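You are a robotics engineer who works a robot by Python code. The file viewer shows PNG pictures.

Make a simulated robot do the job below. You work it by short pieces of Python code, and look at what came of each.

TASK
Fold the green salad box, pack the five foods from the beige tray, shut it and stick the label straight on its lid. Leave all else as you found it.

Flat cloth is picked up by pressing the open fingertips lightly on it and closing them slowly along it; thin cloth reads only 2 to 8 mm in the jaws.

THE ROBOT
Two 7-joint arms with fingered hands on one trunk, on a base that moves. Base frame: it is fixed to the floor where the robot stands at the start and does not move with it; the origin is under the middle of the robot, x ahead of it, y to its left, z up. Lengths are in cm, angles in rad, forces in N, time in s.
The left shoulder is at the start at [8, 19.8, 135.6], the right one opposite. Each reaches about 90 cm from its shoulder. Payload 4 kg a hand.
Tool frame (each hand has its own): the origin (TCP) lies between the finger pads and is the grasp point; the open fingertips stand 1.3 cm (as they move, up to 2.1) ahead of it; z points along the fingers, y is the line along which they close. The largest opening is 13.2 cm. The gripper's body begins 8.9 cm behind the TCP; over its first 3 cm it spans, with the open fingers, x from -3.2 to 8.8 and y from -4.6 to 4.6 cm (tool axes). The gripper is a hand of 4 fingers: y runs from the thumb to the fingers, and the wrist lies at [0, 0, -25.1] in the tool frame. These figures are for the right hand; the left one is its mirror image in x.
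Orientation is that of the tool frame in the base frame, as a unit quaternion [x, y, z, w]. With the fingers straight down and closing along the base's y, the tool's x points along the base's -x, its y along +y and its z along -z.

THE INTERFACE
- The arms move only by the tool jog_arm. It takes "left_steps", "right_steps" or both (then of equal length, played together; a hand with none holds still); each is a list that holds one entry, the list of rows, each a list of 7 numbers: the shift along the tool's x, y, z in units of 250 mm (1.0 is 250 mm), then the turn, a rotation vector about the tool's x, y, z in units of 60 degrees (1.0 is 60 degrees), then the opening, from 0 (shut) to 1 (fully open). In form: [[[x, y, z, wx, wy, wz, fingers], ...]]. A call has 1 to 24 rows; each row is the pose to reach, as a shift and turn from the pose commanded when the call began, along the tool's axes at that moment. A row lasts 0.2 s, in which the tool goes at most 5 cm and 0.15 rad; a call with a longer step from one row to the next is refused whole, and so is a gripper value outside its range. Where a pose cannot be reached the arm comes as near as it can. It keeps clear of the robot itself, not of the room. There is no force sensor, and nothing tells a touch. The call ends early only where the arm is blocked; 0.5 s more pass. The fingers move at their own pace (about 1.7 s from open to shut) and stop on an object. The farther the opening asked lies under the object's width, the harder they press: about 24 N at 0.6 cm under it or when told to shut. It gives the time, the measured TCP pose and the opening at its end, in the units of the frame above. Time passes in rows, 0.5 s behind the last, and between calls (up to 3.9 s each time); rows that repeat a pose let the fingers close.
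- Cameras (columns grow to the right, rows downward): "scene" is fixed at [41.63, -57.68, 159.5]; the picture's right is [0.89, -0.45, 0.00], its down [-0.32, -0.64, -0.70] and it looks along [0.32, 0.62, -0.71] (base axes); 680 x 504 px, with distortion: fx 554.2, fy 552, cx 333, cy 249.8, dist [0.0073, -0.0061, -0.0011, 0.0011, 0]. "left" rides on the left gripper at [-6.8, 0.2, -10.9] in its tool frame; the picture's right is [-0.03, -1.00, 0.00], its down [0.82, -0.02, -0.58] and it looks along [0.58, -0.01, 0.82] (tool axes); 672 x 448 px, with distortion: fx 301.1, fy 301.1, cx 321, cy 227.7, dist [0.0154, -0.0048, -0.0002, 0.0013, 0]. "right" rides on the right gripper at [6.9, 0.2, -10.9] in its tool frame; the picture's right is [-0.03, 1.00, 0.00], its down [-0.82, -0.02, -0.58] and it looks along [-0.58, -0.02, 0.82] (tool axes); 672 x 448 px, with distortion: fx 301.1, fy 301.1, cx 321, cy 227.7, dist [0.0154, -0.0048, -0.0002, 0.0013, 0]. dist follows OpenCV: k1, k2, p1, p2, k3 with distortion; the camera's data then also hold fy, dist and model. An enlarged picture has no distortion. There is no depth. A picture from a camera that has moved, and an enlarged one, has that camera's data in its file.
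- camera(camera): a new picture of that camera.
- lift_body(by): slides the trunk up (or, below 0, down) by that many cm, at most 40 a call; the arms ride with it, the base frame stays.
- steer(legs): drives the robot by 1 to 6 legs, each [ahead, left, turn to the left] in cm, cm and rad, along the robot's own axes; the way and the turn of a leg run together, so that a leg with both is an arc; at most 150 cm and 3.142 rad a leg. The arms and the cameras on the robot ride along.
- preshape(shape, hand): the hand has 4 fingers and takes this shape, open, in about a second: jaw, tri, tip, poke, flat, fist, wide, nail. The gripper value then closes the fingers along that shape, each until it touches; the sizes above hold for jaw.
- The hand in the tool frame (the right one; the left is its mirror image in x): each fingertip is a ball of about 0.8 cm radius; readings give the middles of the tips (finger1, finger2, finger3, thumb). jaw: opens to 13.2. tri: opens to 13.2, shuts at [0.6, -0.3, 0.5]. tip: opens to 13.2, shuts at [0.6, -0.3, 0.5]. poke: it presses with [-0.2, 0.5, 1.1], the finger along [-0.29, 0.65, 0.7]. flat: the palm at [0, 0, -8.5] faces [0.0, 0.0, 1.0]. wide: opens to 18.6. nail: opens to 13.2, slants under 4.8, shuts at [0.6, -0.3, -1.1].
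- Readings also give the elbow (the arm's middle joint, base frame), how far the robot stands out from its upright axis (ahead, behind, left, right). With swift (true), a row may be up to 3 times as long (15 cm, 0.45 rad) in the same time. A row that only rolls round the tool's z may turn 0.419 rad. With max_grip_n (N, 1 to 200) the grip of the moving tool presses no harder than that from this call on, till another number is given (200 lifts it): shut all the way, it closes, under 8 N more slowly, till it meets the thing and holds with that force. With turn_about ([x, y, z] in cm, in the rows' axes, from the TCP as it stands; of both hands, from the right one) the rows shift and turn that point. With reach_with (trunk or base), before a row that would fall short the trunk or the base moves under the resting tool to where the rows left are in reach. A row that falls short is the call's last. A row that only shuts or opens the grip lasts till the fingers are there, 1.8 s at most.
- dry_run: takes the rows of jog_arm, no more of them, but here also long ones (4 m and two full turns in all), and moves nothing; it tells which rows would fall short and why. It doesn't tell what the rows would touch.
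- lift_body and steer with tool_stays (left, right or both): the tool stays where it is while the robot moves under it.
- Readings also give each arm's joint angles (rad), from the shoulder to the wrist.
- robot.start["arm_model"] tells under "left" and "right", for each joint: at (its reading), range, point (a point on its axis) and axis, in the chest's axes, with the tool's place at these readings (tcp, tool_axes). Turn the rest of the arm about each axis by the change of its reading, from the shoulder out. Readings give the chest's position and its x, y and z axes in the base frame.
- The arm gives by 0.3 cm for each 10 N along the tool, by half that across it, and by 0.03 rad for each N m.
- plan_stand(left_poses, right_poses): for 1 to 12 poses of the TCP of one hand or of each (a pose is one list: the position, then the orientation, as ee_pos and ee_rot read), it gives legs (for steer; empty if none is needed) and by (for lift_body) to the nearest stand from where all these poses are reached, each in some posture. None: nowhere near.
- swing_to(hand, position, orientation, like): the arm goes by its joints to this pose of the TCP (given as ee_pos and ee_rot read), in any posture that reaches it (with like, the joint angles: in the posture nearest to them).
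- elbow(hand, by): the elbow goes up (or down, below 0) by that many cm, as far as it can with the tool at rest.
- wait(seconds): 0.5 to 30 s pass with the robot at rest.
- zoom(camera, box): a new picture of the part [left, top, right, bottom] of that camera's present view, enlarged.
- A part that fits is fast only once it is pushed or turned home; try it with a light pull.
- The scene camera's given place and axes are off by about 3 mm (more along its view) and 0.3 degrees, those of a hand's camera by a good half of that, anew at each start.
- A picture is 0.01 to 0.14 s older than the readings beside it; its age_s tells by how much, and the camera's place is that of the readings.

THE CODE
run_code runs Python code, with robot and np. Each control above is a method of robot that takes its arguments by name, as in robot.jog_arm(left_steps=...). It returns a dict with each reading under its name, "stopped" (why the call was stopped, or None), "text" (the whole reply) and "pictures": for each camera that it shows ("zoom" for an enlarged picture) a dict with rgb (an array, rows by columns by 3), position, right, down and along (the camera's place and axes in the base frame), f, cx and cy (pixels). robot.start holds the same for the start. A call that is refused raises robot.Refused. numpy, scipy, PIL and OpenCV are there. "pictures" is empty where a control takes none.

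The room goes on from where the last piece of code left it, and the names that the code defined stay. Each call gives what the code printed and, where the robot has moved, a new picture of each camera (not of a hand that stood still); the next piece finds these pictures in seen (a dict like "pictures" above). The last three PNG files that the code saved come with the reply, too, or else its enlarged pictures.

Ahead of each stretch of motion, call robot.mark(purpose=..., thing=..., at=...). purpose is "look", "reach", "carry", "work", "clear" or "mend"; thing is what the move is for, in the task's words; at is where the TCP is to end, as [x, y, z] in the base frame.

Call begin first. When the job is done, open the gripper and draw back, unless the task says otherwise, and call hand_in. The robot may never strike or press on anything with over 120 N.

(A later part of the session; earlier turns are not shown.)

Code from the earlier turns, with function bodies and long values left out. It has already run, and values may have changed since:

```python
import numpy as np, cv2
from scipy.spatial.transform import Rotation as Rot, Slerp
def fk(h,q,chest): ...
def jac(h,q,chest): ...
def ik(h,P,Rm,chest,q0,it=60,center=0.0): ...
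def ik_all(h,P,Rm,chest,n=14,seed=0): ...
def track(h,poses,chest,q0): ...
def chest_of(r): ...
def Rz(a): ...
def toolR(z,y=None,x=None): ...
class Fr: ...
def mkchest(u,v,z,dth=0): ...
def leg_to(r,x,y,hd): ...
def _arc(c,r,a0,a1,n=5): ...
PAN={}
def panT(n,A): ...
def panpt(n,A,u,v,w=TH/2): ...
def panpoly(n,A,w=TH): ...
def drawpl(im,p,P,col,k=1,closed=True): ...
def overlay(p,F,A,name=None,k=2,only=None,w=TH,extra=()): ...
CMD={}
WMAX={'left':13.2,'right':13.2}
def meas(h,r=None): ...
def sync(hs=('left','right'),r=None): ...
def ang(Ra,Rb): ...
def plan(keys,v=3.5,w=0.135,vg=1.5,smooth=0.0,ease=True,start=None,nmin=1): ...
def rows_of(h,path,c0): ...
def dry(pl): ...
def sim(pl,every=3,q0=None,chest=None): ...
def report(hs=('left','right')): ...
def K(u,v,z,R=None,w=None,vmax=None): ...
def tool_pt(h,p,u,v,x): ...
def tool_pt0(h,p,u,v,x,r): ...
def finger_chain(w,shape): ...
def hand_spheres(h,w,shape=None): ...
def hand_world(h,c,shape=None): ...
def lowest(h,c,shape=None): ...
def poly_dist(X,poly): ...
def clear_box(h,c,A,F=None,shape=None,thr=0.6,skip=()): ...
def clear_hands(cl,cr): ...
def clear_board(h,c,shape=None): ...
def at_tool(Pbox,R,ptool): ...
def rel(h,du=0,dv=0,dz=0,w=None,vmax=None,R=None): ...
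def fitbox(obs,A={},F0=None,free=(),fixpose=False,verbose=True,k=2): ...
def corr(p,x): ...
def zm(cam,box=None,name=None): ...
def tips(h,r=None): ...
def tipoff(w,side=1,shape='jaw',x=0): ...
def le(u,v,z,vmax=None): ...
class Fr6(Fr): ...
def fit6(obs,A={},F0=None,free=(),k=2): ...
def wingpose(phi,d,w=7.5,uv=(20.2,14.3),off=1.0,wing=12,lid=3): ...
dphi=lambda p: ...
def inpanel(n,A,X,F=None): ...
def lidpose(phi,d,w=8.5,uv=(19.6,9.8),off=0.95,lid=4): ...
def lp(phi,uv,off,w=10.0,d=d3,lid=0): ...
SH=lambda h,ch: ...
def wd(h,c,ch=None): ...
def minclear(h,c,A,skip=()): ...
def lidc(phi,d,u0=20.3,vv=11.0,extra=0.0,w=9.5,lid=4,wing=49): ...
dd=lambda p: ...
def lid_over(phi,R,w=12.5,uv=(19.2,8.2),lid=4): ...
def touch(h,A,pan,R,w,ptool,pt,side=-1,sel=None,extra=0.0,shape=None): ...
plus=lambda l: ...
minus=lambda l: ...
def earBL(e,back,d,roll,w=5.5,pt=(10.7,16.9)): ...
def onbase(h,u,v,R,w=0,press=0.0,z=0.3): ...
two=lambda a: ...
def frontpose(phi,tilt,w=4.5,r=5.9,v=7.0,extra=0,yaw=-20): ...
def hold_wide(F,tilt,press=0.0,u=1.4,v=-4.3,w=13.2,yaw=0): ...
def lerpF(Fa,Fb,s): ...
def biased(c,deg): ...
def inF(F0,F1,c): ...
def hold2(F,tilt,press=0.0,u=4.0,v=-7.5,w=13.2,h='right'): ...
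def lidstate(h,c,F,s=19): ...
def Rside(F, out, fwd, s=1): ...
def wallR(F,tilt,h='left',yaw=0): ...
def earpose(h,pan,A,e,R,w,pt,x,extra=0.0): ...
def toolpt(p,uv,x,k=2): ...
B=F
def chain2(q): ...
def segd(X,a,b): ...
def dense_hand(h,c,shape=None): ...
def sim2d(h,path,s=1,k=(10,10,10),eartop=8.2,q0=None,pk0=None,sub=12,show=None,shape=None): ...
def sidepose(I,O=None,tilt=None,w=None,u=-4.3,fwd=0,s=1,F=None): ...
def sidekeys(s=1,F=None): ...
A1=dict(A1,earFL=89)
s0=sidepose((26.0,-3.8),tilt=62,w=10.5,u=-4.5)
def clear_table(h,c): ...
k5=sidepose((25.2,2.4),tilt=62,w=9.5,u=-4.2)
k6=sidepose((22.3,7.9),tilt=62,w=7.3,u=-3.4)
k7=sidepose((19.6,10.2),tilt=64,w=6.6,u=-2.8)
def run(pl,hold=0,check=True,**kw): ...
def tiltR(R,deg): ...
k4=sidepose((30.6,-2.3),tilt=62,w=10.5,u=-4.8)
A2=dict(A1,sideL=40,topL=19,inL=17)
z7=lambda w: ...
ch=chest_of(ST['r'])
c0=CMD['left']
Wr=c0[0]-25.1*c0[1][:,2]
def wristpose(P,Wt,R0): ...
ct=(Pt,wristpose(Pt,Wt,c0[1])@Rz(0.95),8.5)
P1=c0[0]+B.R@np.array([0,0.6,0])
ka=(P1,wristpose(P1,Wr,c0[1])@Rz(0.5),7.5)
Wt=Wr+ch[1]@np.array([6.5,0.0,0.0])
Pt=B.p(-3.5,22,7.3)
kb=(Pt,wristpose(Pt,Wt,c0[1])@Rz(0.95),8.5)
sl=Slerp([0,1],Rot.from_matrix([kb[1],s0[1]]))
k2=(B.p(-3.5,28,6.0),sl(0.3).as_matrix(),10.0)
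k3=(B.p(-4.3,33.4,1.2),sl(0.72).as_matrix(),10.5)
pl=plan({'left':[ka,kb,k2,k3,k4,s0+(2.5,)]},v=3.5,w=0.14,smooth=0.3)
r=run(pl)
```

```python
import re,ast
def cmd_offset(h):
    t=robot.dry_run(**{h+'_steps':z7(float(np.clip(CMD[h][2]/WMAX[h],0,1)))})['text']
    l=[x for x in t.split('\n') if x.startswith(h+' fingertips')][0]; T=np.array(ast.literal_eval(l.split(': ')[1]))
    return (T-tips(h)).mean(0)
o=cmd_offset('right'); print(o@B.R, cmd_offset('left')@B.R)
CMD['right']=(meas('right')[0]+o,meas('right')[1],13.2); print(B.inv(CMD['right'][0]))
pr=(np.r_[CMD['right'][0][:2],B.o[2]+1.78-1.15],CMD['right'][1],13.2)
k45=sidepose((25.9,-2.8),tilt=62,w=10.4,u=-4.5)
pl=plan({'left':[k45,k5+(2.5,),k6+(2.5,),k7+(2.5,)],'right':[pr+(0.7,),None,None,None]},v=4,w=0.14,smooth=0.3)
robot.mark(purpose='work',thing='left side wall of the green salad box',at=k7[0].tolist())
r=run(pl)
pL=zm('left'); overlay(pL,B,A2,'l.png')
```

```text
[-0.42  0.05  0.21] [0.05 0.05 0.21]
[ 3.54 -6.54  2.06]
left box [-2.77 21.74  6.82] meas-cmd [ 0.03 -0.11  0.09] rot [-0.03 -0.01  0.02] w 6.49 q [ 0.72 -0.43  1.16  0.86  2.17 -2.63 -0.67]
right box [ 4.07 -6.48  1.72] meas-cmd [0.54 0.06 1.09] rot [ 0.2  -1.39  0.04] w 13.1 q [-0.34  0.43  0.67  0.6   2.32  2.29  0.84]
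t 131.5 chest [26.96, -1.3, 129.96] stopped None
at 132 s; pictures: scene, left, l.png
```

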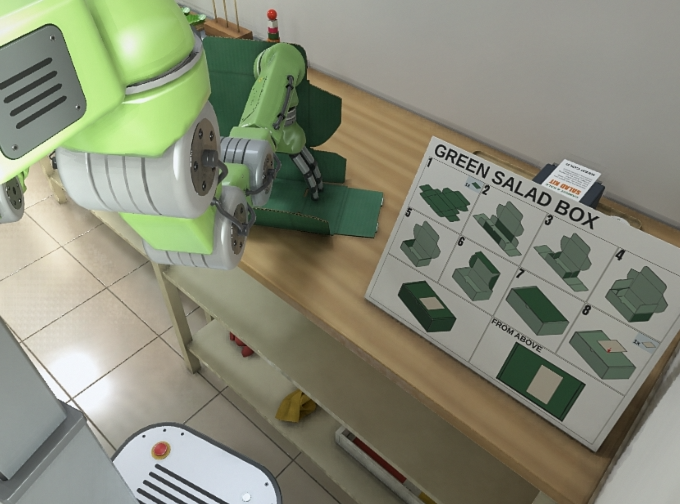

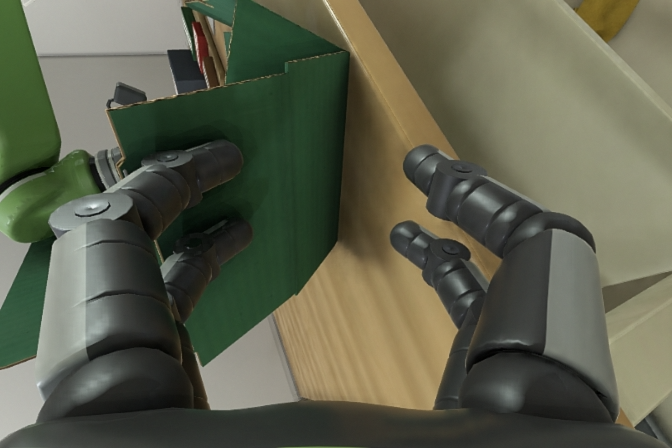

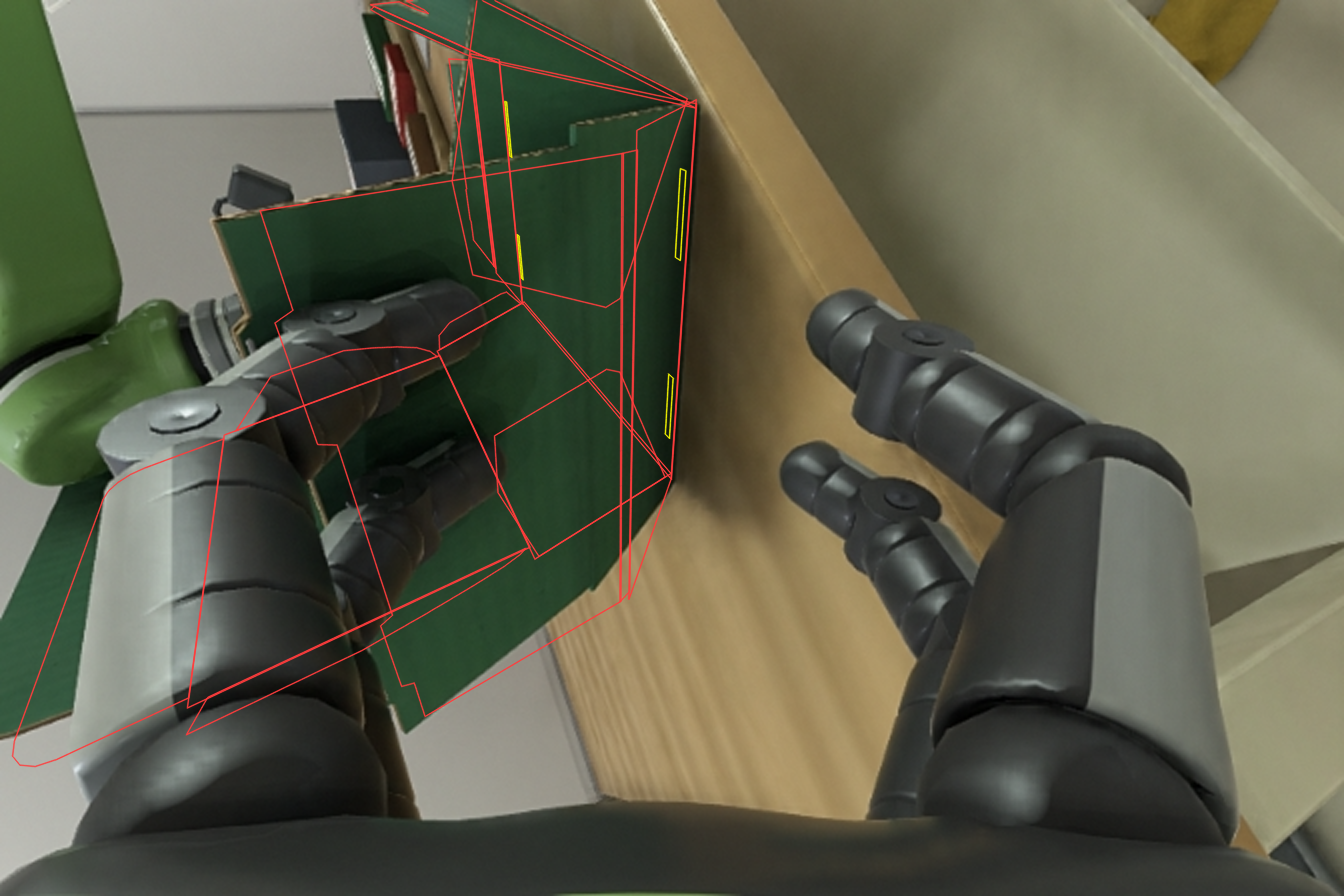

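```python
obs=[(pL,'sideL',(-7.75,19.7,0.15),(571,125)),(pL,'inL',(-7.1,27.67,0.15),(215,219)),(pL,'inL',(7.1,27.67,0),(408,733)),(pL,'sideL',(7.75,19.7,0),(594,591)),(pL,'base',(-7.65,12.07,0),(697,103)),(pL,'base',(7.65,12.07,0),(674,480))]
F,AA=fitbox(obs,dict(A2,topL=8),B,free=('sideL','inL'),fixpose=True)
q0=np.radians([AA['sideL'],(AA['topL']+AA['inL'])/2,(AA['topL']+AA['inL'])/2])
def sidekeys2(s=1,F=None):
    S=lambda *a,**k: sidepose(*a,s=s,F=F,**k)
    return [S((16.2,12.0),tilt=66,w=6.4,u=-1.8),S((12.8,12.7),(15.6,5.0),u=-1.0),S((9.6,12.5),(13.4,5.3),u=-0.5),S((7.2,11.0),(13.1,5.4),u=-0.5),S((5.9,8.6),(13.1,5.1),u=-0.5),
      S((6.3,5.7),(13.1,4.4),u=-0.7,fwd=3),S((8.1,3.5),(13.1,3.3),u=-1.0,fwd=7),S((10.0,2.8),(13.05,2.8),u=-1.0,fwd=10)]
sk=sidekeys2(); plS=plan({'left':sk},v=2.2,w=0.11,smooth=0.3)
print(len(plS['left']))
out=sim2d('left',[CMD['left']]+plS['left'],k=(10,22,22),q0=q0,show='sim.png',shape='jaw',sub=8)
sim(plS,every=3); print(dry(plS).split('\n')[0]); print([clear_hands(c,CMD['right'])[0] for c in plS['left']])
```

```text
pose [66.24 30.88 83.95] 51.84 deg in old frame [0. 0. 0.] {'sideL': np.float64(52.7), 'inL': np.float64(3.7)} res [0.08 0.08 0.14 0.1  0.27 0.18]
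17
left 17 rows; max err 0.00 cm 0.000 rad
   0 [ 0.7  -0.43  1.17  0.85  2.15 -2.59 -0.68] 0.00 elbow [-30.  31.  21.]
   3 [ 0.56 -0.43  1.14  0.9   2.09 -2.35 -0.77] 0.00 elbow [-30.  30.  20.]
   6 [ 0.36 -0.5   1.22  1.07  1.72 -2.22 -0.66] 0.00 elbow [-31.  28.  21.]
   9 [ 0.16 -0.5   1.29  1.12  1.41 -2.25 -0.48] 0.00 elbow [-30.  27.  22.]
   12 [-0.05 -0.47  1.3   1.12  1.08 -2.3  -0.33] 0.00 elbow [-30.  26.  22.]
   15 [-0.2  -0.49  1.22  1.2   0.74 -2.23 -0.32] 0.00 elbow [-32.  25.  21.]
   16 [-0.21 -0.51  1.21  1.22  0.7  -2.21 -0.33] 0.00 elbow [-32.  25.  21.]
every row is in reach
[18.1, 16.6, 14.9, 13.2, 11.0, 9.6, 8.6, 7.7, 6.8, 6.0, 5.2, 4.9, 4.8, 4.9, 5.0, 5.4, 5.8]
at 132 s; pictures: scene, sim.png
```

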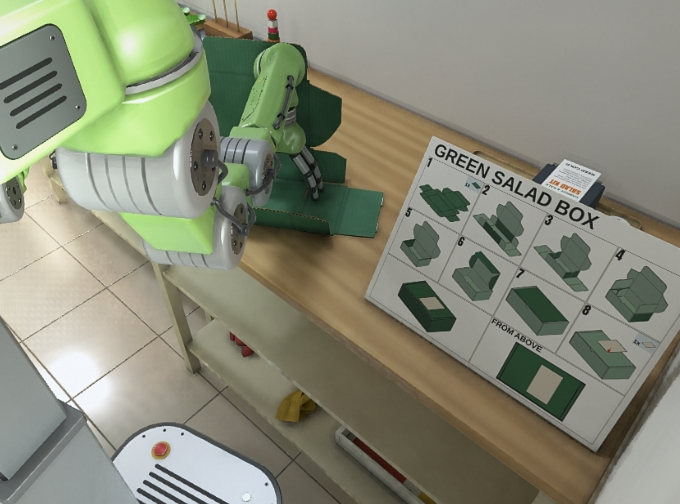

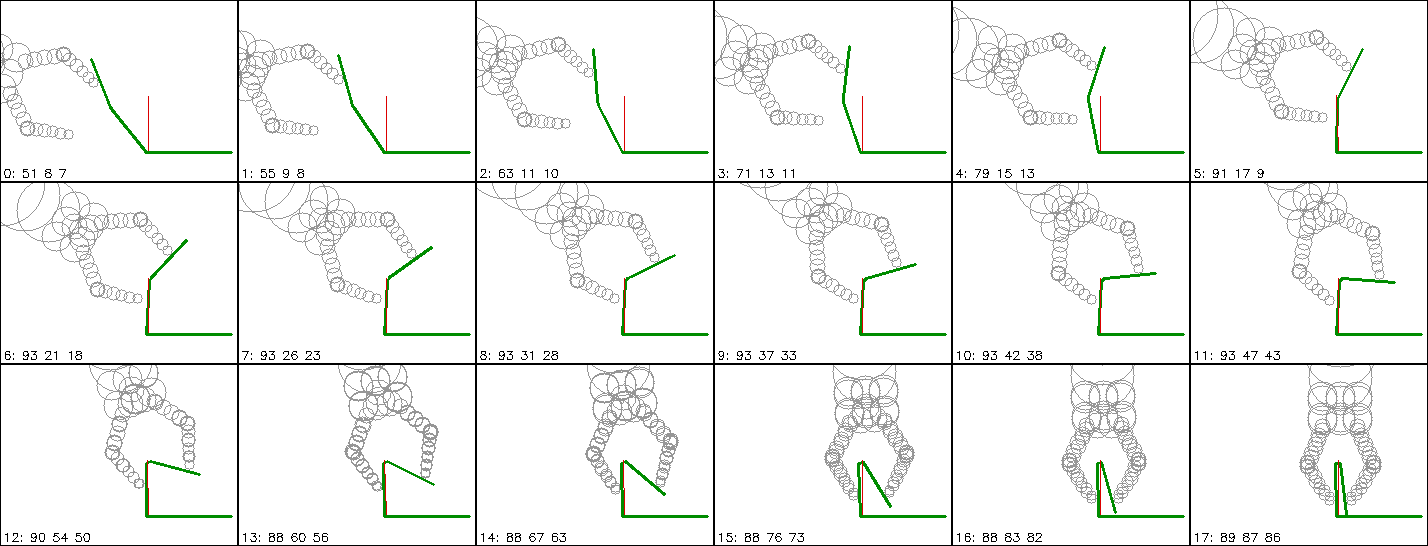

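```python
def Ipt(al,ga,r):
    P=chain2(np.radians([al,ga/2,ga/2])); d=(P[3]-P[2])/7.35; return P[2]+d*r+0.95*np.array([d[1],-d[0]])
def sidekeys3(s=1,F=None,u0=-0.5):
    S=lambda *a,**k: sidepose(*a,s=s,F=F,**k)
    return [S(Ipt(66,17,5.0),tilt=64,w=7.0,u=u0-1.3),S(Ipt(80,23,5.6),tilt=62,w=7.4,u=u0-0.6),S(Ipt(91,32,5.8),(14.4,5.8),u=u0),S(Ipt(94,50,5.8),(13.4,5.6),u=u0),S(Ipt(94,70,5.7),(13.2,5.4),u=u0),S(Ipt(93,90,5.6),(13.15,5.1),u=u0),
      S(Ipt(91,115,5.4),(13.1,4.5),u=u0-0.2,fwd=2),S(Ipt(90,140,5.2),(13.1,3.6),u=u0-0.4,fwd=5),S(Ipt(90,160,5.0),(13.1,3.0),u=u0-0.5,fwd=8),S(Ipt(90,170,4.9),(13.05,2.9),u=u0-0.5,fwd=10)]
sk=sidekeys3(); plS=plan({'left':sk},v=2.2,w=0.11,smooth=0.3)
print(len(plS['left']),[round(k[2],1) for k in sk])
out=sim2d('left',[CMD['left']]+plS['left'],k=(10,28,28),q0=q0,show='sim.png',shape='jaw',sub=8)
sim(plS,every=3); print(dry(plS).split('\n')[0]); print([clear_hands(c,CMD['right'])[0] for c in plS['left']])
print([clear_box('right',meas('right')+(13.2,),dict(A1,sideL=94,topL=g/2,inL=g/2),thr=3,skip=[n for n in PAN if n!='inL']) for g in (60,80,100,120)])
```

```text
16 [7.0, 7.4, np.float64(7.8), np.float64(7.7), np.float64(7.4), np.float64(6.9), np.float64(5.7), np.float64(4.2), np.float64(2.7), np.float64(1.8)]
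left 16 rows; max err 0.00 cm 0.000 rad
   0 [ 0.7  -0.43  1.18  0.85  2.15 -2.6  -0.67] 0.00 elbow [-30.  31.  21.]
   3 [ 0.55 -0.48  1.23  0.96  2.01 -2.4  -0.67] 0.00 elbow [-31.  30.  21.]
   6 [ 0.34 -0.5   1.24  1.09  1.7  -2.24 -0.61] 0.00 elbow [-31.  28.  21.]
   9 [ 0.14 -0.49  1.29  1.13  1.39 -2.27 -0.45] 0.00 elbow [-30.  27.  22.]
   12 [-0.05 -0.48  1.27  1.15  1.06 -2.28 -0.35] 0.00 elbow [-30.  26.  22.]
   15 [-0.16 -0.53  1.19  1.28  0.76 -2.18 -0.37] 0.00 elbow [-32.  26.  21.]
every row is in reach
[18.3, 17.0, 15.5, 14.0, 12.0, 10.2, 8.7, 7.5, 6.5, 5.6, 4.9, 4.8, 5.1, 5.5, 5.9, 6.1]
[{}, {}, {'inL': (2.47, 'mid+')}, {'inL': (2.89, 'mid+')}]
at 132 s; pictures: scene, sim.png
```

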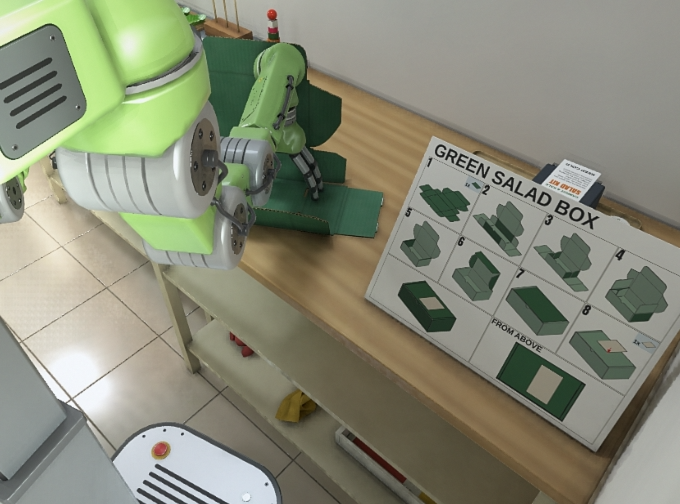

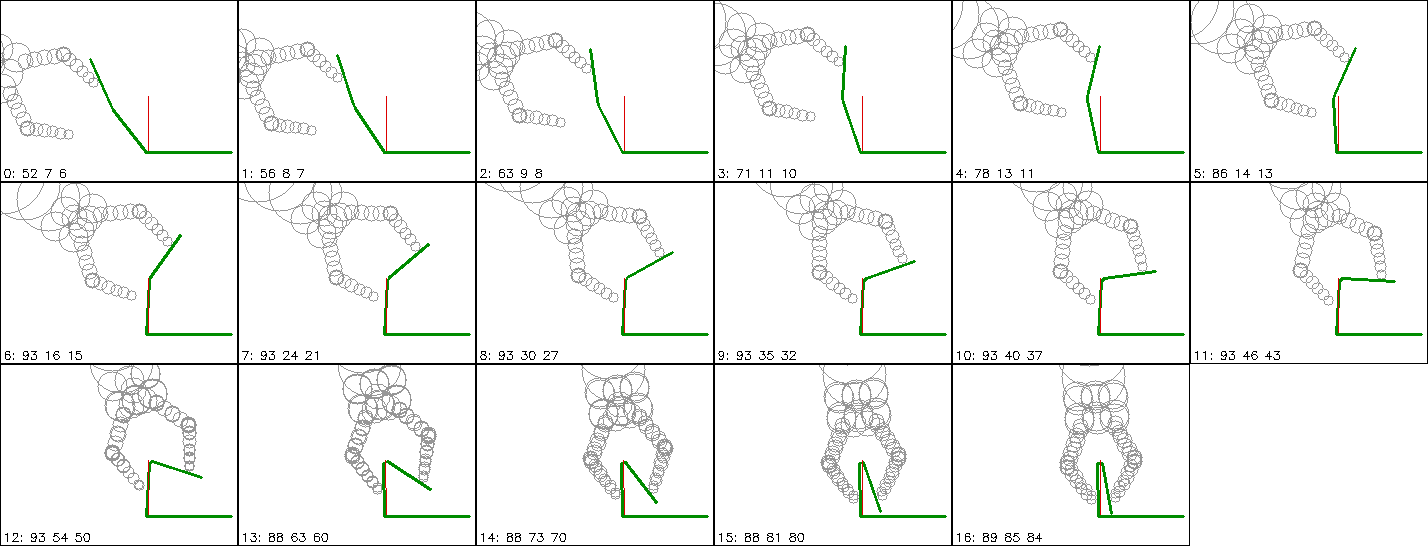

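```python
plS=plan({'left':sk[:6]},v=2.0,w=0.11,smooth=0.3)
robot.mark(purpose='work',thing='left side wall of the green salad box',at=sk[-1][0].tolist())
r=run(plS)
A2=dict(A1,sideL=93,topL=45,inL=45)
pL=zm('left'); overlay(pL,B,A2,'l.png'); pR=zm('right'); overlay(pR,B,A2,'r.png')
```

```text
left box [-0.53  9.8   8.13] meas-cmd [-0.03  0.22  0.71] rot [-1.22 -0.69 -0.03] w 6.91 q [ 0.09 -0.46  1.25  1.19  1.35 -2.34 -0.35]
right box [ 4.1  -6.51  1.63] meas-cmd [0.56 0.03 1.  ] rot [ 0.32 -1.44  0.29] w 13.06 q [-0.33  0.43  0.67  0.6   2.32  2.29  0.84]
t 134.4 chest [26.87, -1.32, 129.72] stopped None
at 134 s; pictures: scene, left, l.png, r.png
```

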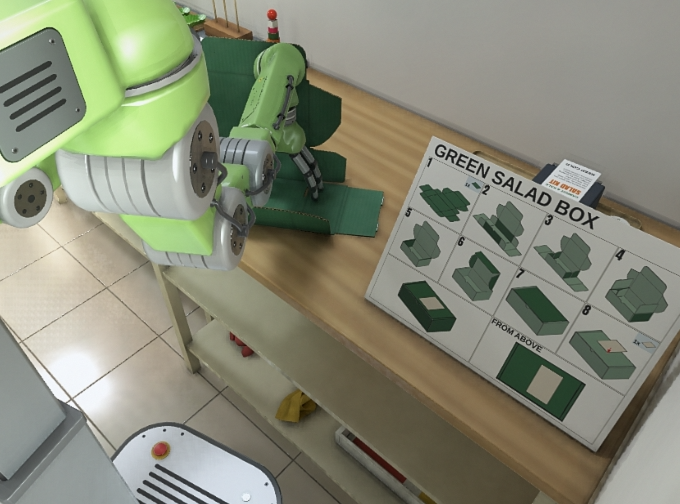

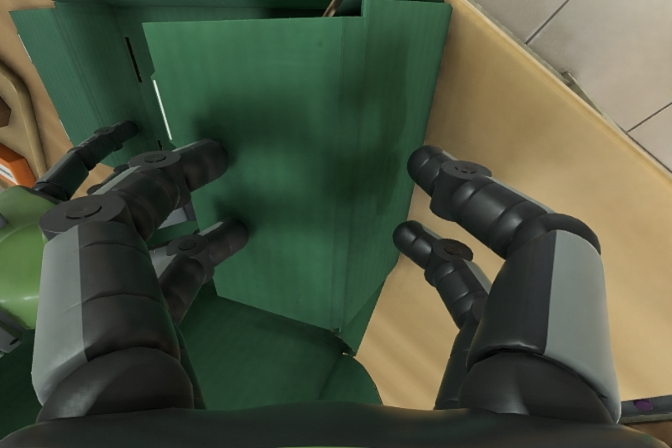

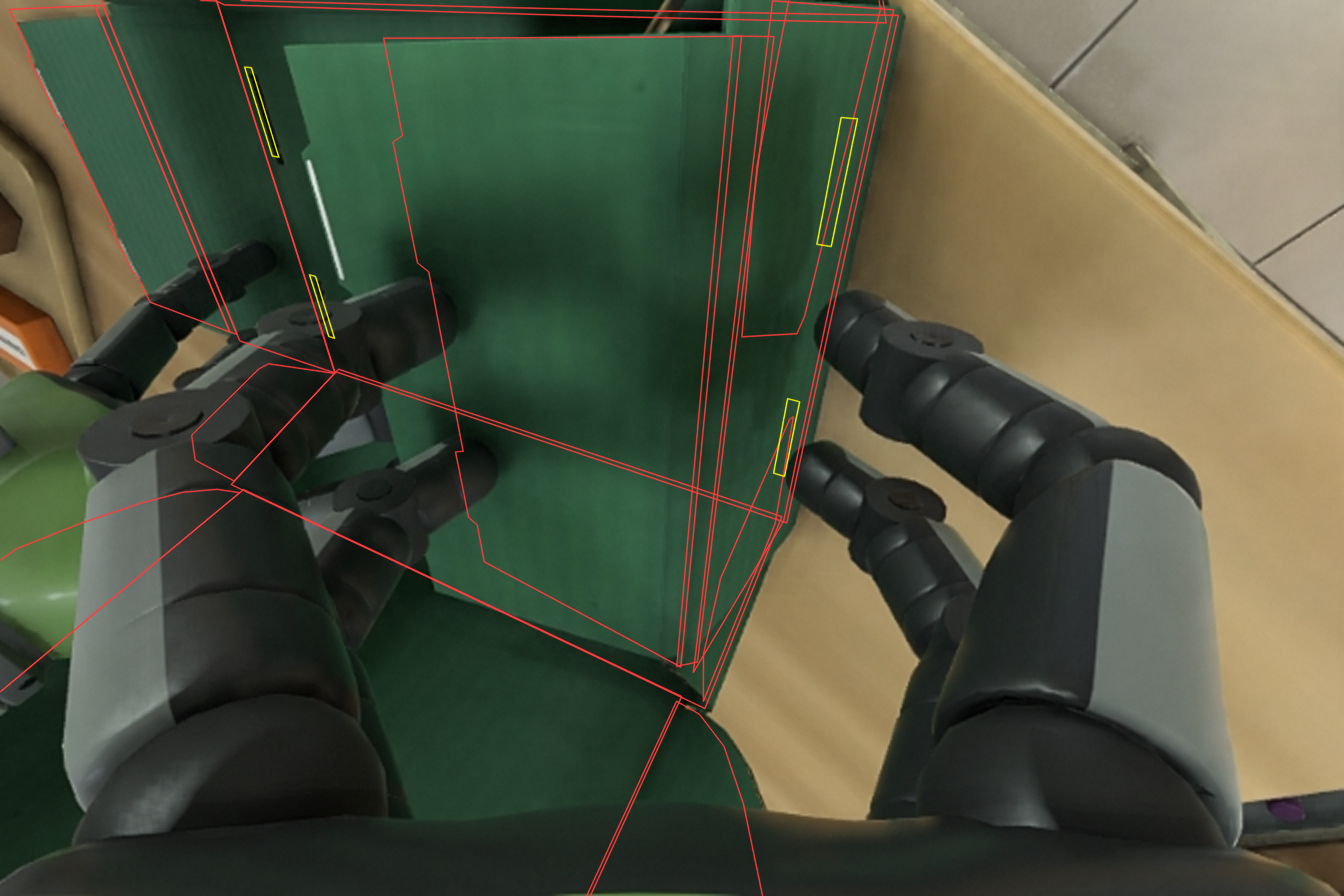

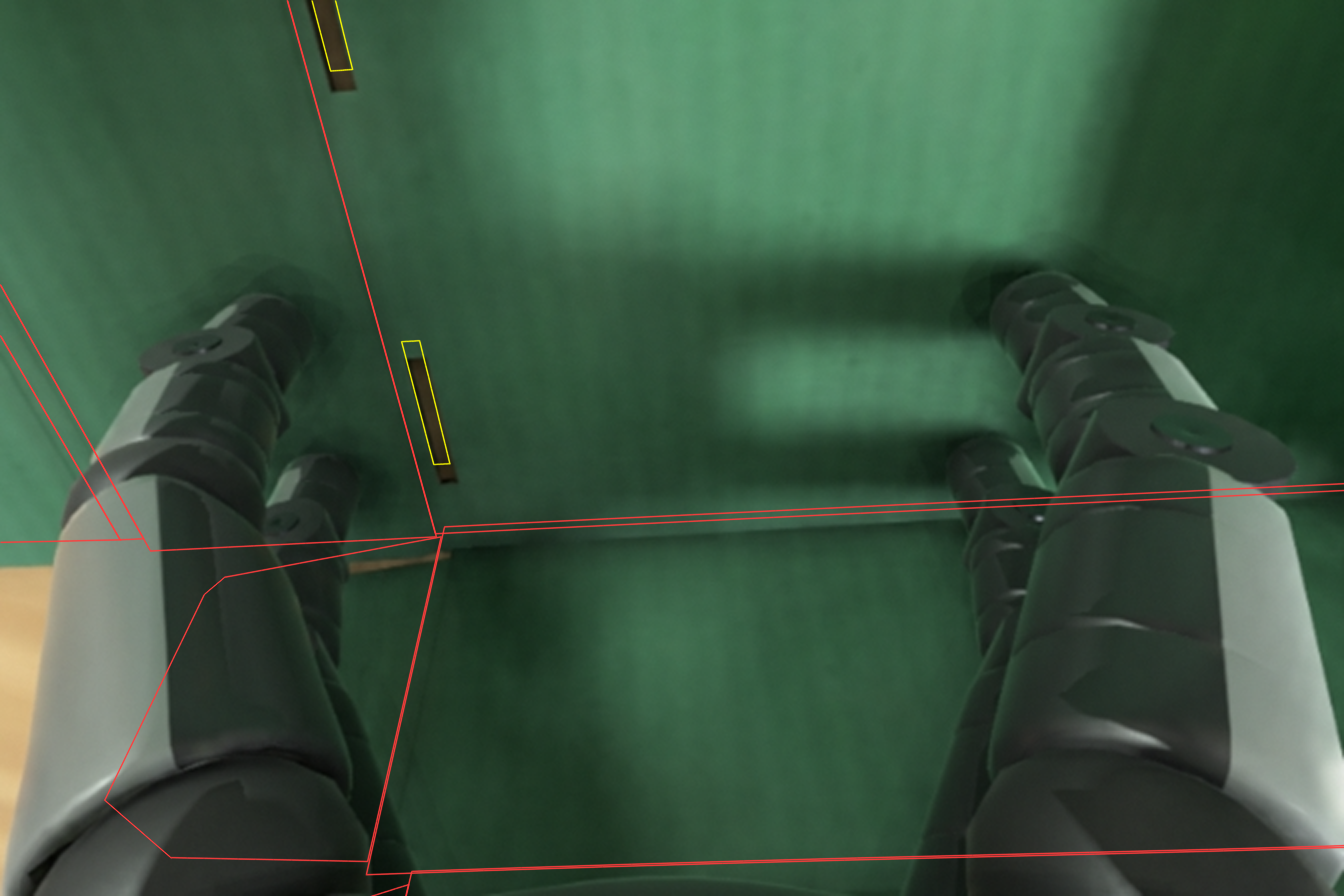

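```python
obs=[(pL,'inL',(-7.1,27.67,0),(285,46)),(pL,'inL',(7.1,27.67,0),(436,591)),(pL,'sideL',(-7.35,19.7,0),(724,35)),(pL,'inL',(-7.35,20.32,0),(682,38)),(pL,'sideL',(-7.75,12.07,0),(906,14)),
     (pR,'base',(2.5,-11.65),(405,359)),(pR,'base',(5.6,-11.25),(459,482)),(pR,'base',(-2.5,-11.25),(356,90))]
F,AA=fitbox(obs,A2,B,free=('sideL','topL','inL'))
overlay(pL,F,AA,'l.png',w=0)
zm('left',[250,0,470,150],'z1.png'); zm('left',[270,240,450,400],'z2.png')
print(F.inv(tips('left')).round(2))
```

```text
pose [66.33 31.06 83.95] 52.63 deg in old frame [0.2  0.04 0.  ] {'sideL': np.float64(99.9), 'topL': np.float64(16.9), 'inL': np.float64(56.1)} res [0.05 0.05 0.07 0.04 0.12 0.1  0.18 0.07]
[[-2.38  5.53  9.79]
 [ 1.07  5.84  9.77]
 [ 1.4  13.29  5.87]
 [-2.31 13.34  5.68]]
at 134 s; pictures: l.png, z1.png, z2.png
```

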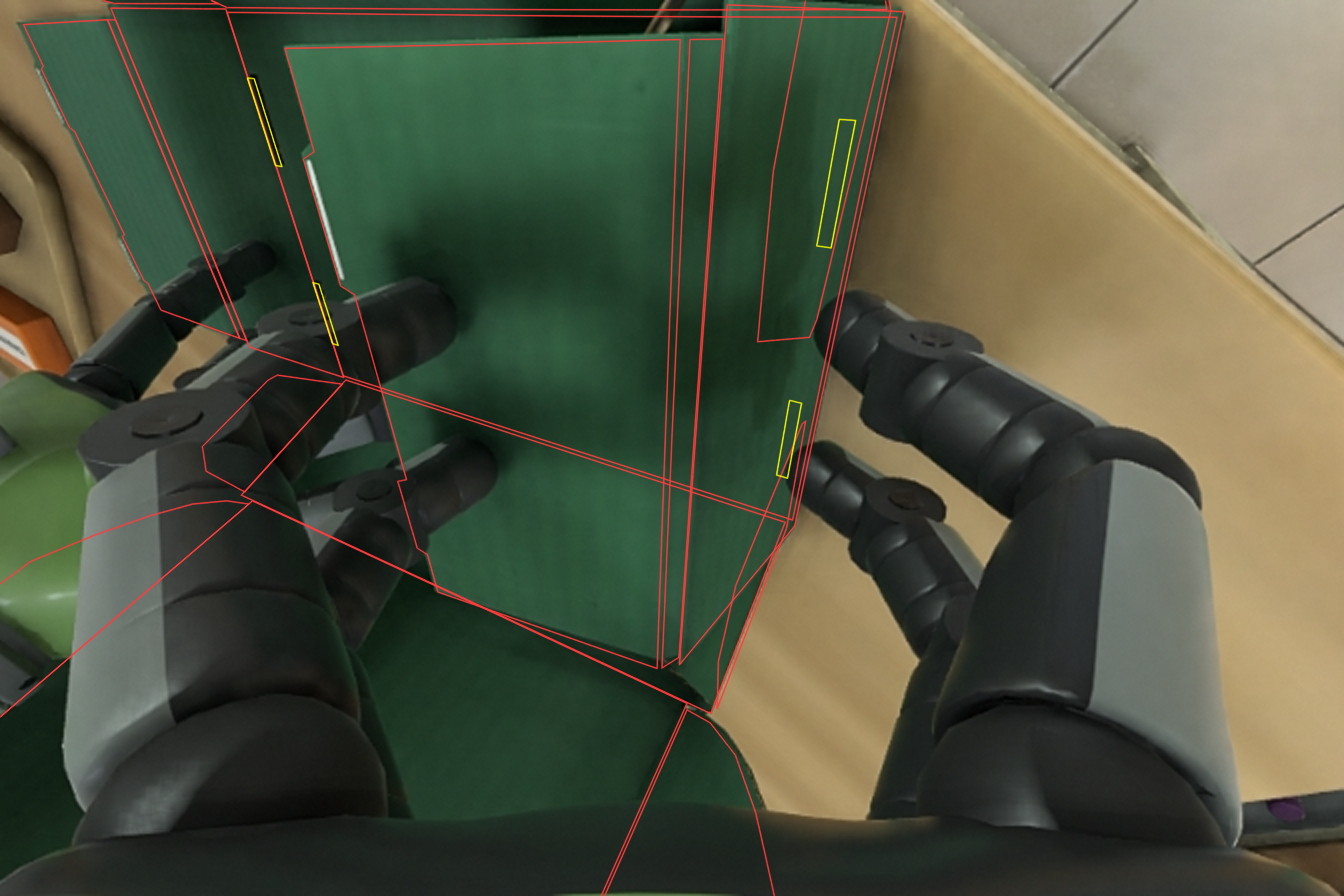

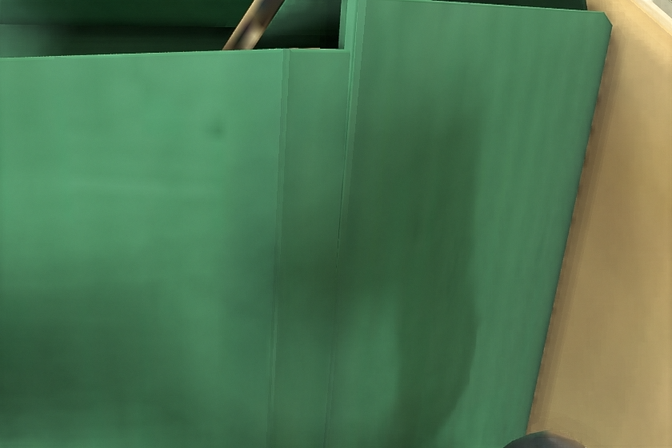

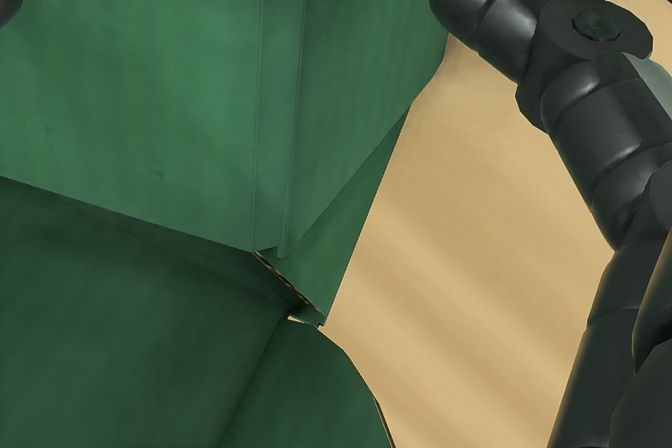

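```python
Bprev=B; B=F; A2=dict(AA,earFL=115,earBL=112)
def wallRr(F,tilt): 
    t=np.radians(tilt); return F.R@toolR([np.sin(t),0,-np.cos(t)],x=[0,-1,0])
def frontpinch(phi,w,r=5.2,v=-4.8,dtilt=0):
    R=wallRr(B,90-phi+dtilt); return (at_tool(panpt('front',dict(front=phi),-7.65-r,v),R,[0,0,0.5]),R,w)
cr0=CMD['right']; cpn=frontpinch(69,0.0); sl=Slerp([0,1],Rot.from_matrix([cr0[1],cpn[1]]))
r1=(B.p(3.0,-6.6,3.8),cr0[1],11.5)
r2=(B.p(-1.5,-6.3,8.5),sl(0.3).as_matrix(),7.5)
r3=(B.p(-8.5,-5.3,10.6),sl(0.8).as_matrix(),5.0)
r4=frontpinch(69,4.5,r=8.6); r5=frontpinch(69,3.0)
plR=plan({'right':[r1,r2,r3,r4,r5,cpn],'left':[rel('left',dz=0.4),None,None,None,None,None]},v=3.5,w=0.14,smooth=0.3)
A3=dict(A2,back=75,lid=16)
for i,(c,cl) in enumerate(zip(plR['right'],plR['left'])): print(i,B.inv(c[0]).round(1),round(c[2],1),clear_box('right',c,A3,thr=0.9,skip=('lid','tuck','wingR')),clear_hands(meas('left')+(6.9,),c))
sim(plR,every=4); print(dry(plR).split('\n')[0])
```

```text
0 [ 3.1 -6.6  2. ] 12.5 {'base': (0.07, 'tip+'), 'sideR': (0.14, 'tip-')} (4.7, 'tip+', 'prox+')
1 [ 2.6 -6.6  4.1] 11.2 {} (4.1, 'tip+', 'prox+')
2 [ 1.4 -6.5  5.4] 10.1 {} (4.1, 'tip+', 'prox+')
3 [ 0.3 -6.4  6.7] 9.1 {} (3.7, 'dist+', 'prox+')
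4 [-0.9 -6.3  7.9] 8.0 {} (3.9, 'mid+', 'prox+')
5 [-2.1 -6.2  8.7] 7.3 {} (4.0, 'mid+', 'prox+')
6 [-3.2 -6.1  9. ] 6.9 {} (4.7, 'mid+', 'prox+')
7 [-4.3 -5.9  9.3] 6.5 {} (5.9, 'mid+', 'prox+')
8 [-5.4 -5.7  9.7] 6.1 {'front': (0.68, 'tip+')} (7.3, 'tip+', 'mid+')
9 [-6.5 -5.6 10. ] 5.7 {'front': (0.61, 'tip+')} (8.4, 'tip+', 'dist+')
10 [-7.6 -5.4 10.3] 5.3 {} (9.4, 'tip+', 'tip+')
11 [-8.7 -5.3 10.4] 5.0 {} (9.1, 'tip+', 'tip-')
12 [-9.6 -5.1  9.7] 4.8 {} (8.8, 'tip+', 'tip-')
13 [-10.5  -4.9   8.9] 4.6 {} (8.6, 'dist+', 'mid-')
14 [-10.2  -4.8   6.7] 3.6 {} (8.2, 'tip+', 'mid-')
15 [-9.7 -4.8  5.5] 2.1 {} (8.0, 'dist+', 'prox-')
16 [-9.7 -4.8  5.5] 0.7 {'front': (0.21, 'tip+')} (8.1, 'tip+', 'prox-')
17 [-9.7 -4.8  5.5] 0.0 {'front': (-0.15, 'tip+')} (8.2, 'tip+', 'prox-')
right 18 rows; max err 0.00 cm 0.000 rad
   0 [-0.34  0.43  0.69  0.57  2.29  2.33  0.82] 0.00 elbow [-24.  -8.  27.]
   4 [-0.39  0.02  1.23  0.63  2.11  2.46  0.33] 0.00 elbow [-30.  -8.  27.]
   8 [-0.45 -0.42  1.48  0.92  2.14  2.34 -0.05] 0.00 elbow [-38.  -8.  25.]
   12 [-0.46 -0.74  1.42  1.38  2.29  2.17 -0.43] 0.00 elbow [-46.  -9.  23.]
   16 [-0.45 -0.71  1.19  1.51  2.43  1.99 -0.51] 0.00 elbow [-48. -10.  20.]
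   17 [-0.45 -0.7   1.17  1.52  2.42  2.   -0.51] 0.00 elbow [-48. -10.  20.]
left 18 rows; max err 0.00 cm 0.000 rad
   0 [ 0.07 -0.44  1.24  1.16  1.33 -2.34 -0.35] 0.00 elbow [-29.  27.  22.]
   4 [ 0.07 -0.45  1.28  1.14  1.33 -2.33 -0.36] 0.00 elbow [-29.  27.  22.]
   8 [ 0.07 -0.46  1.29  1.12  1.32 -2.32 -0.37] 0.00 elbow [-29.  27.  22.]
   12 [ 0.07 -0.47  1.31  1.11  1.31 -2.31 -0.38] 0.00 elbow [-29.  27.  22.]
   16 [ 0.07 -0.47  1.32  1.1   1.31 -2.3  -0.38] 0.00 elbow [-29.  27.  22.]
   17 [ 0.07 -0.47  1.32  1.1   1.31 -2.3  -0.38] 0.00 elbow [-29.  27.  22.]
every row is in reach
at 134 s; pictures: scene
```

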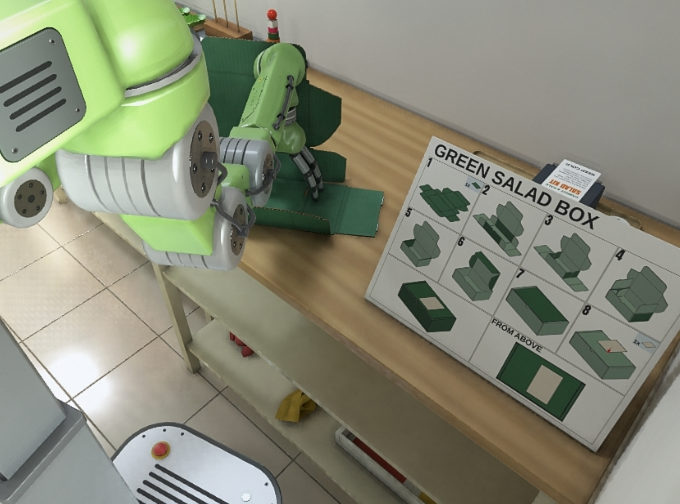

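```python
cpn=frontpinch(69,0.0,dtilt=-8); sl=Slerp([0,1],Rot.from_matrix([cr0[1],cpn[1]]))
r2=(B.p(-1.2,-6.3,9.2),sl(0.3).as_matrix(),7.5); r3=(B.p(-8.3,-5.3,11.0),sl(0.82).as_matrix(),5.0)
r4=frontpinch(69,4.8,r=8.9,dtilt=-8)
plR=plan({'right':[r1,r2,r3,r4],'left':[rel('left',dz=0.4),None,None,None]},v=3.5,w=0.14,smooth=0.3)
robot.mark(purpose='reach',thing='front wall of the green salad box',at=cpn[0].tolist())
r=run(plR)
pL=zm('left'); overlay(pL,B,A3,'l.png',w=0); pR=zm('right'); overlay(pR,B,A3,'r.png')
```

```text
left box [-0.12  9.44  8.18] meas-cmd [ 0.44 -0.11  0.36] rot [-0.74 -0.18  0.28] w 6.8 q [ 0.08 -0.45  1.26  1.18  1.35 -2.35 -0.34]
right box [-10.75  -4.87   8.82] meas-cmd [ 0.2  -0.07 -0.13] rot [ 0.37 -0.22 -0.19] w 4.97 q [-0.43 -0.77  1.49  1.29  2.31  2.24 -0.66]
t 138.3 chest [27.07, -1.28, 129.79] stopped None
at 138 s; pictures: scene, right, left, l.png, r.png
```

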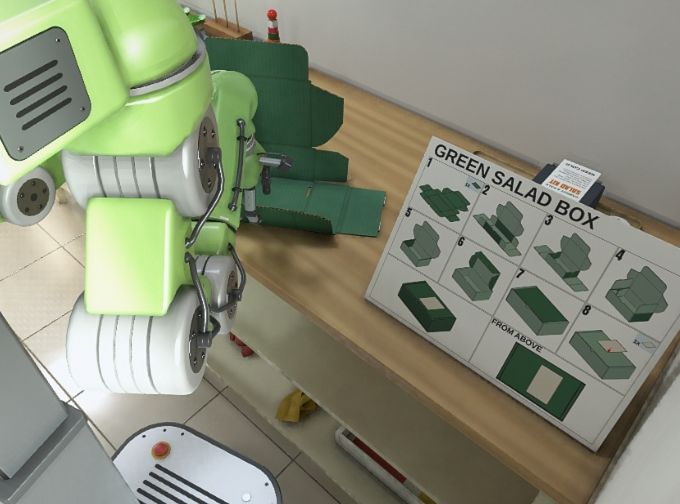

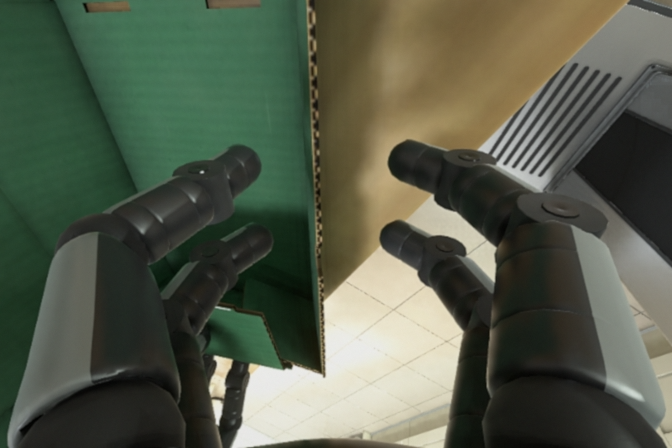

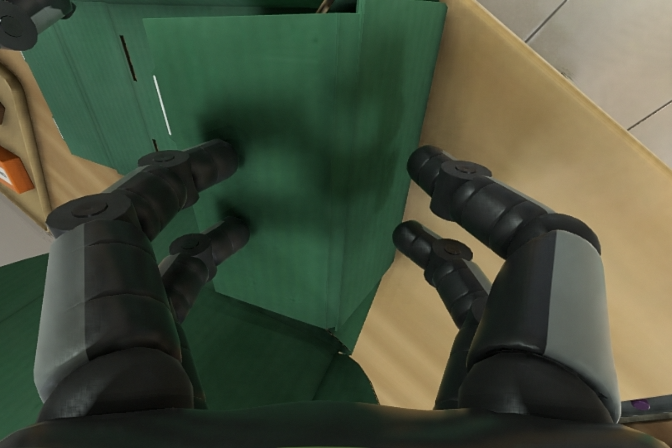

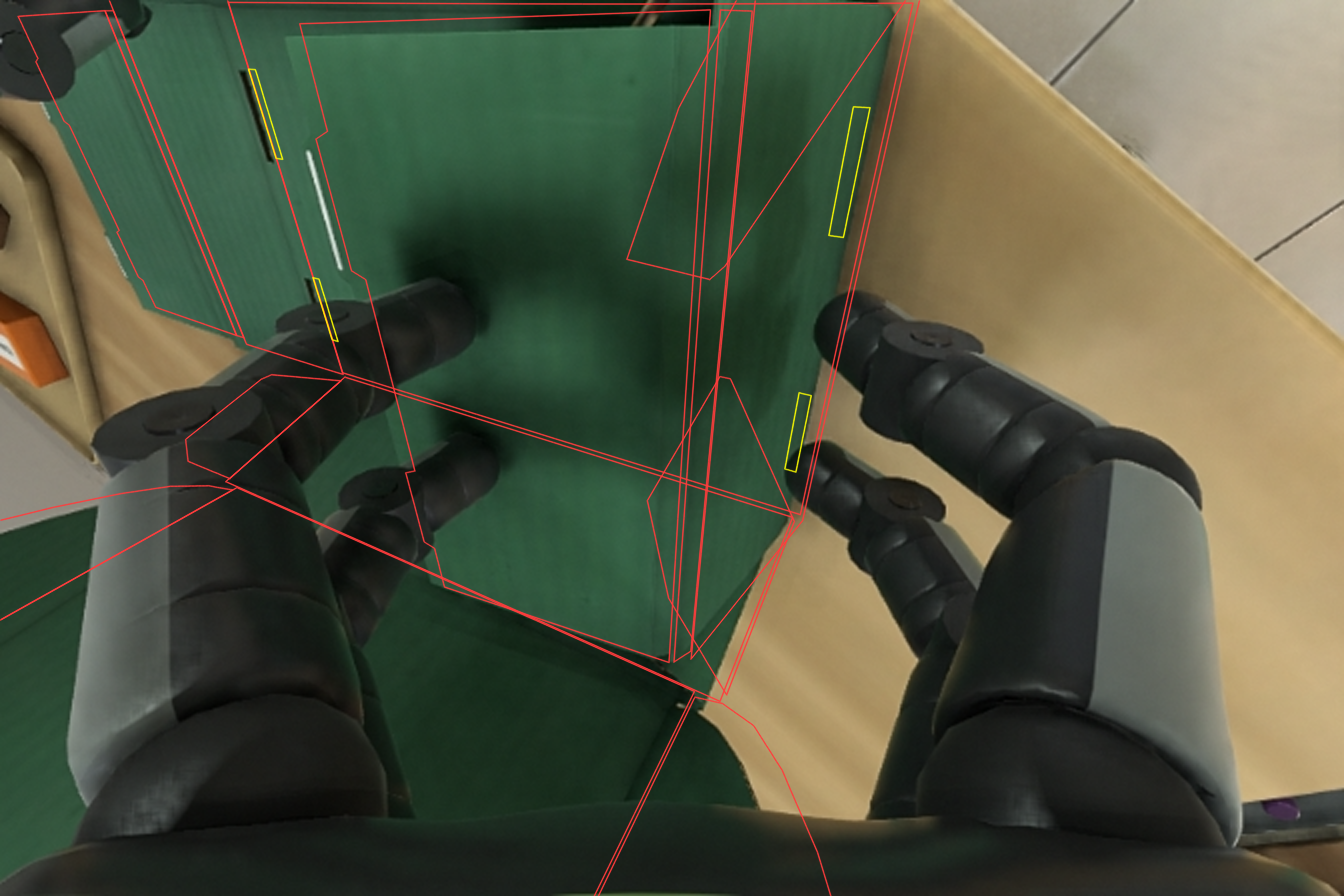

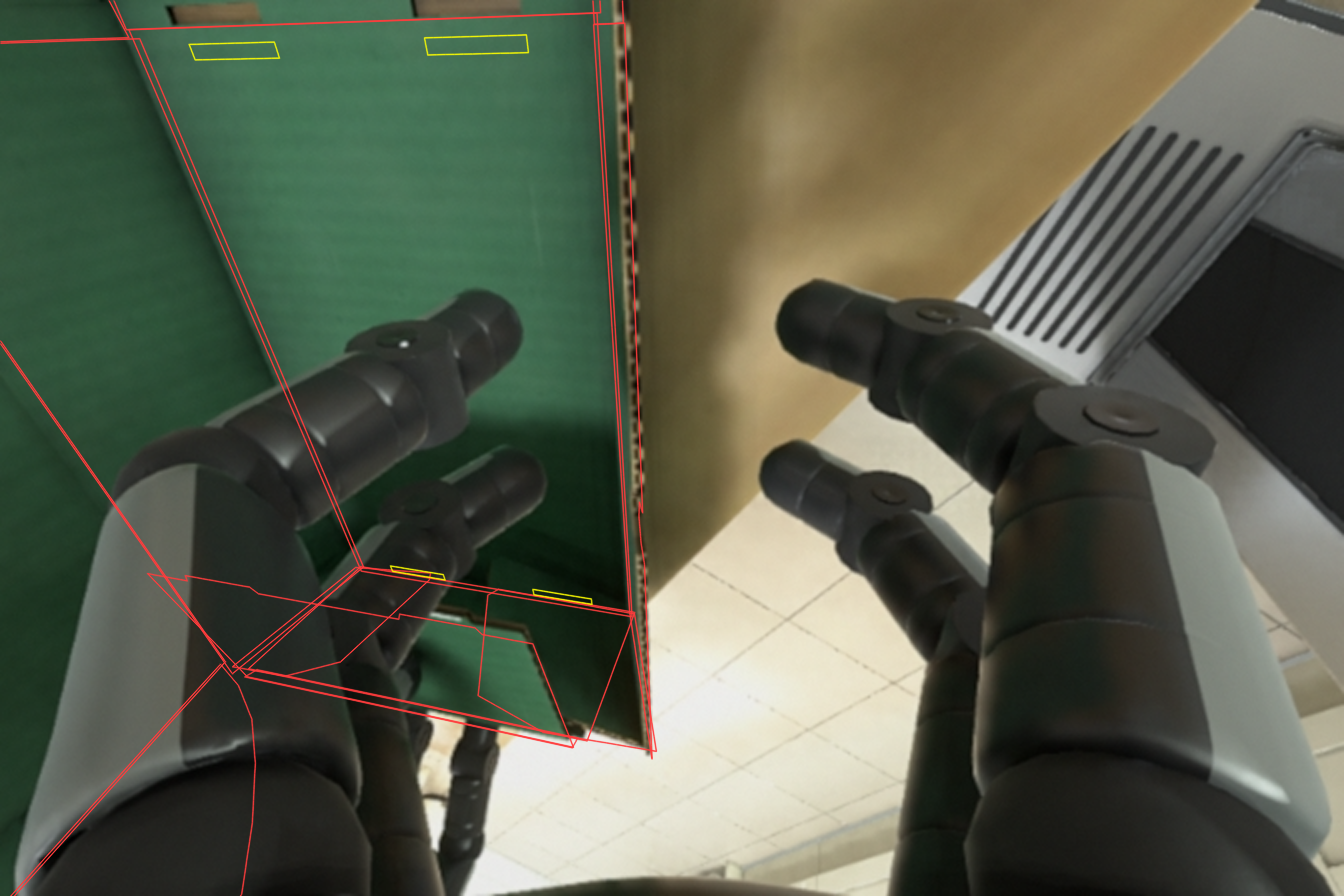

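```python
obs=[(pR,'base',(5.6,-11.25),(172,24)),(pR,'base',(2.5,-11.25),(262,22)),(pR,'base',(-2.5,-11.25),(416,17)),(pR,'base',(-5.6,-11.25),(521,13)),
     (pL,'base',(-5.6,-11.45),(243,70)),(pL,'base',(-2.5,-11.45),(271,160)),(pL,'sideL',(-7.75,12.07,0),(893,8)),(pL,'inL',(-7.1,27.67,0),(286,37)),(pL,'sideL',(-7.35,19.7,0),(714,26)),(pL,'inL',(7.1,27.67,0),(431,585)),
     (pR,'front',(-15.1,11.83,0.15),(648,755)),(pR,'front',(-15.1,-9,0.15),(624,100))]
F,AA=fitbox(obs[:-1],A2,B,free=('sideL','inL','front'))
B=F; A2=AA
cpn=frontpinch(69.5,0.0,dtilt=-8,v=-4.3); r5=frontpinch(69.5,3.0,dtilt=-8,v=-4.3)
run(plan({'right':[r5,cpn]},v=2.5),hold=1)
print(B.inv(tips('right')).round(2),B.inv(tips('left')).round(2))
```

```text
pose [67.09 30.71 83.95] 52.42 deg in old frame [ 0.18 -0.81  0.  ] {'sideL': np.float64(98.1), 'inL': np.float64(58.7), 'front': np.float64(69.7)} res [0.31 0.14 0.11 0.15 0.23 0.21 0.37 0.05 0.08 0.05 0.37]
left box [-0.64 10.35  8.05] meas-cmd [ 0.15 -0.01  0.23] rot [-0.67 -0.12  0.1 ] w 6.84 q [ 0.08 -0.45  1.26  1.18  1.36 -2.35 -0.34]
right box [-9.6  -4.35  5.36] meas-cmd [-0.02 -0.05 -0.15] rot [ 0.02 -0.36 -0.12] w 0.48 q [-0.42 -0.68  1.38  1.25  2.37  2.14 -0.6 ]
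t 141.6 chest [27.1, -1.27, 129.79] stopped None
[[-10.15  -6.08   4.85]
 [-10.25  -2.61   4.92]
 [ -8.95  -2.53   5.17]
 [ -8.97  -6.16   5.17]] [[-2.52  6.29  9.57]
 [ 1.12  6.3   9.5 ]
 [ 1.31 13.9   5.8 ]
 [-2.4  13.93  5.65]]
at 142 s; pictures: scene, right
```

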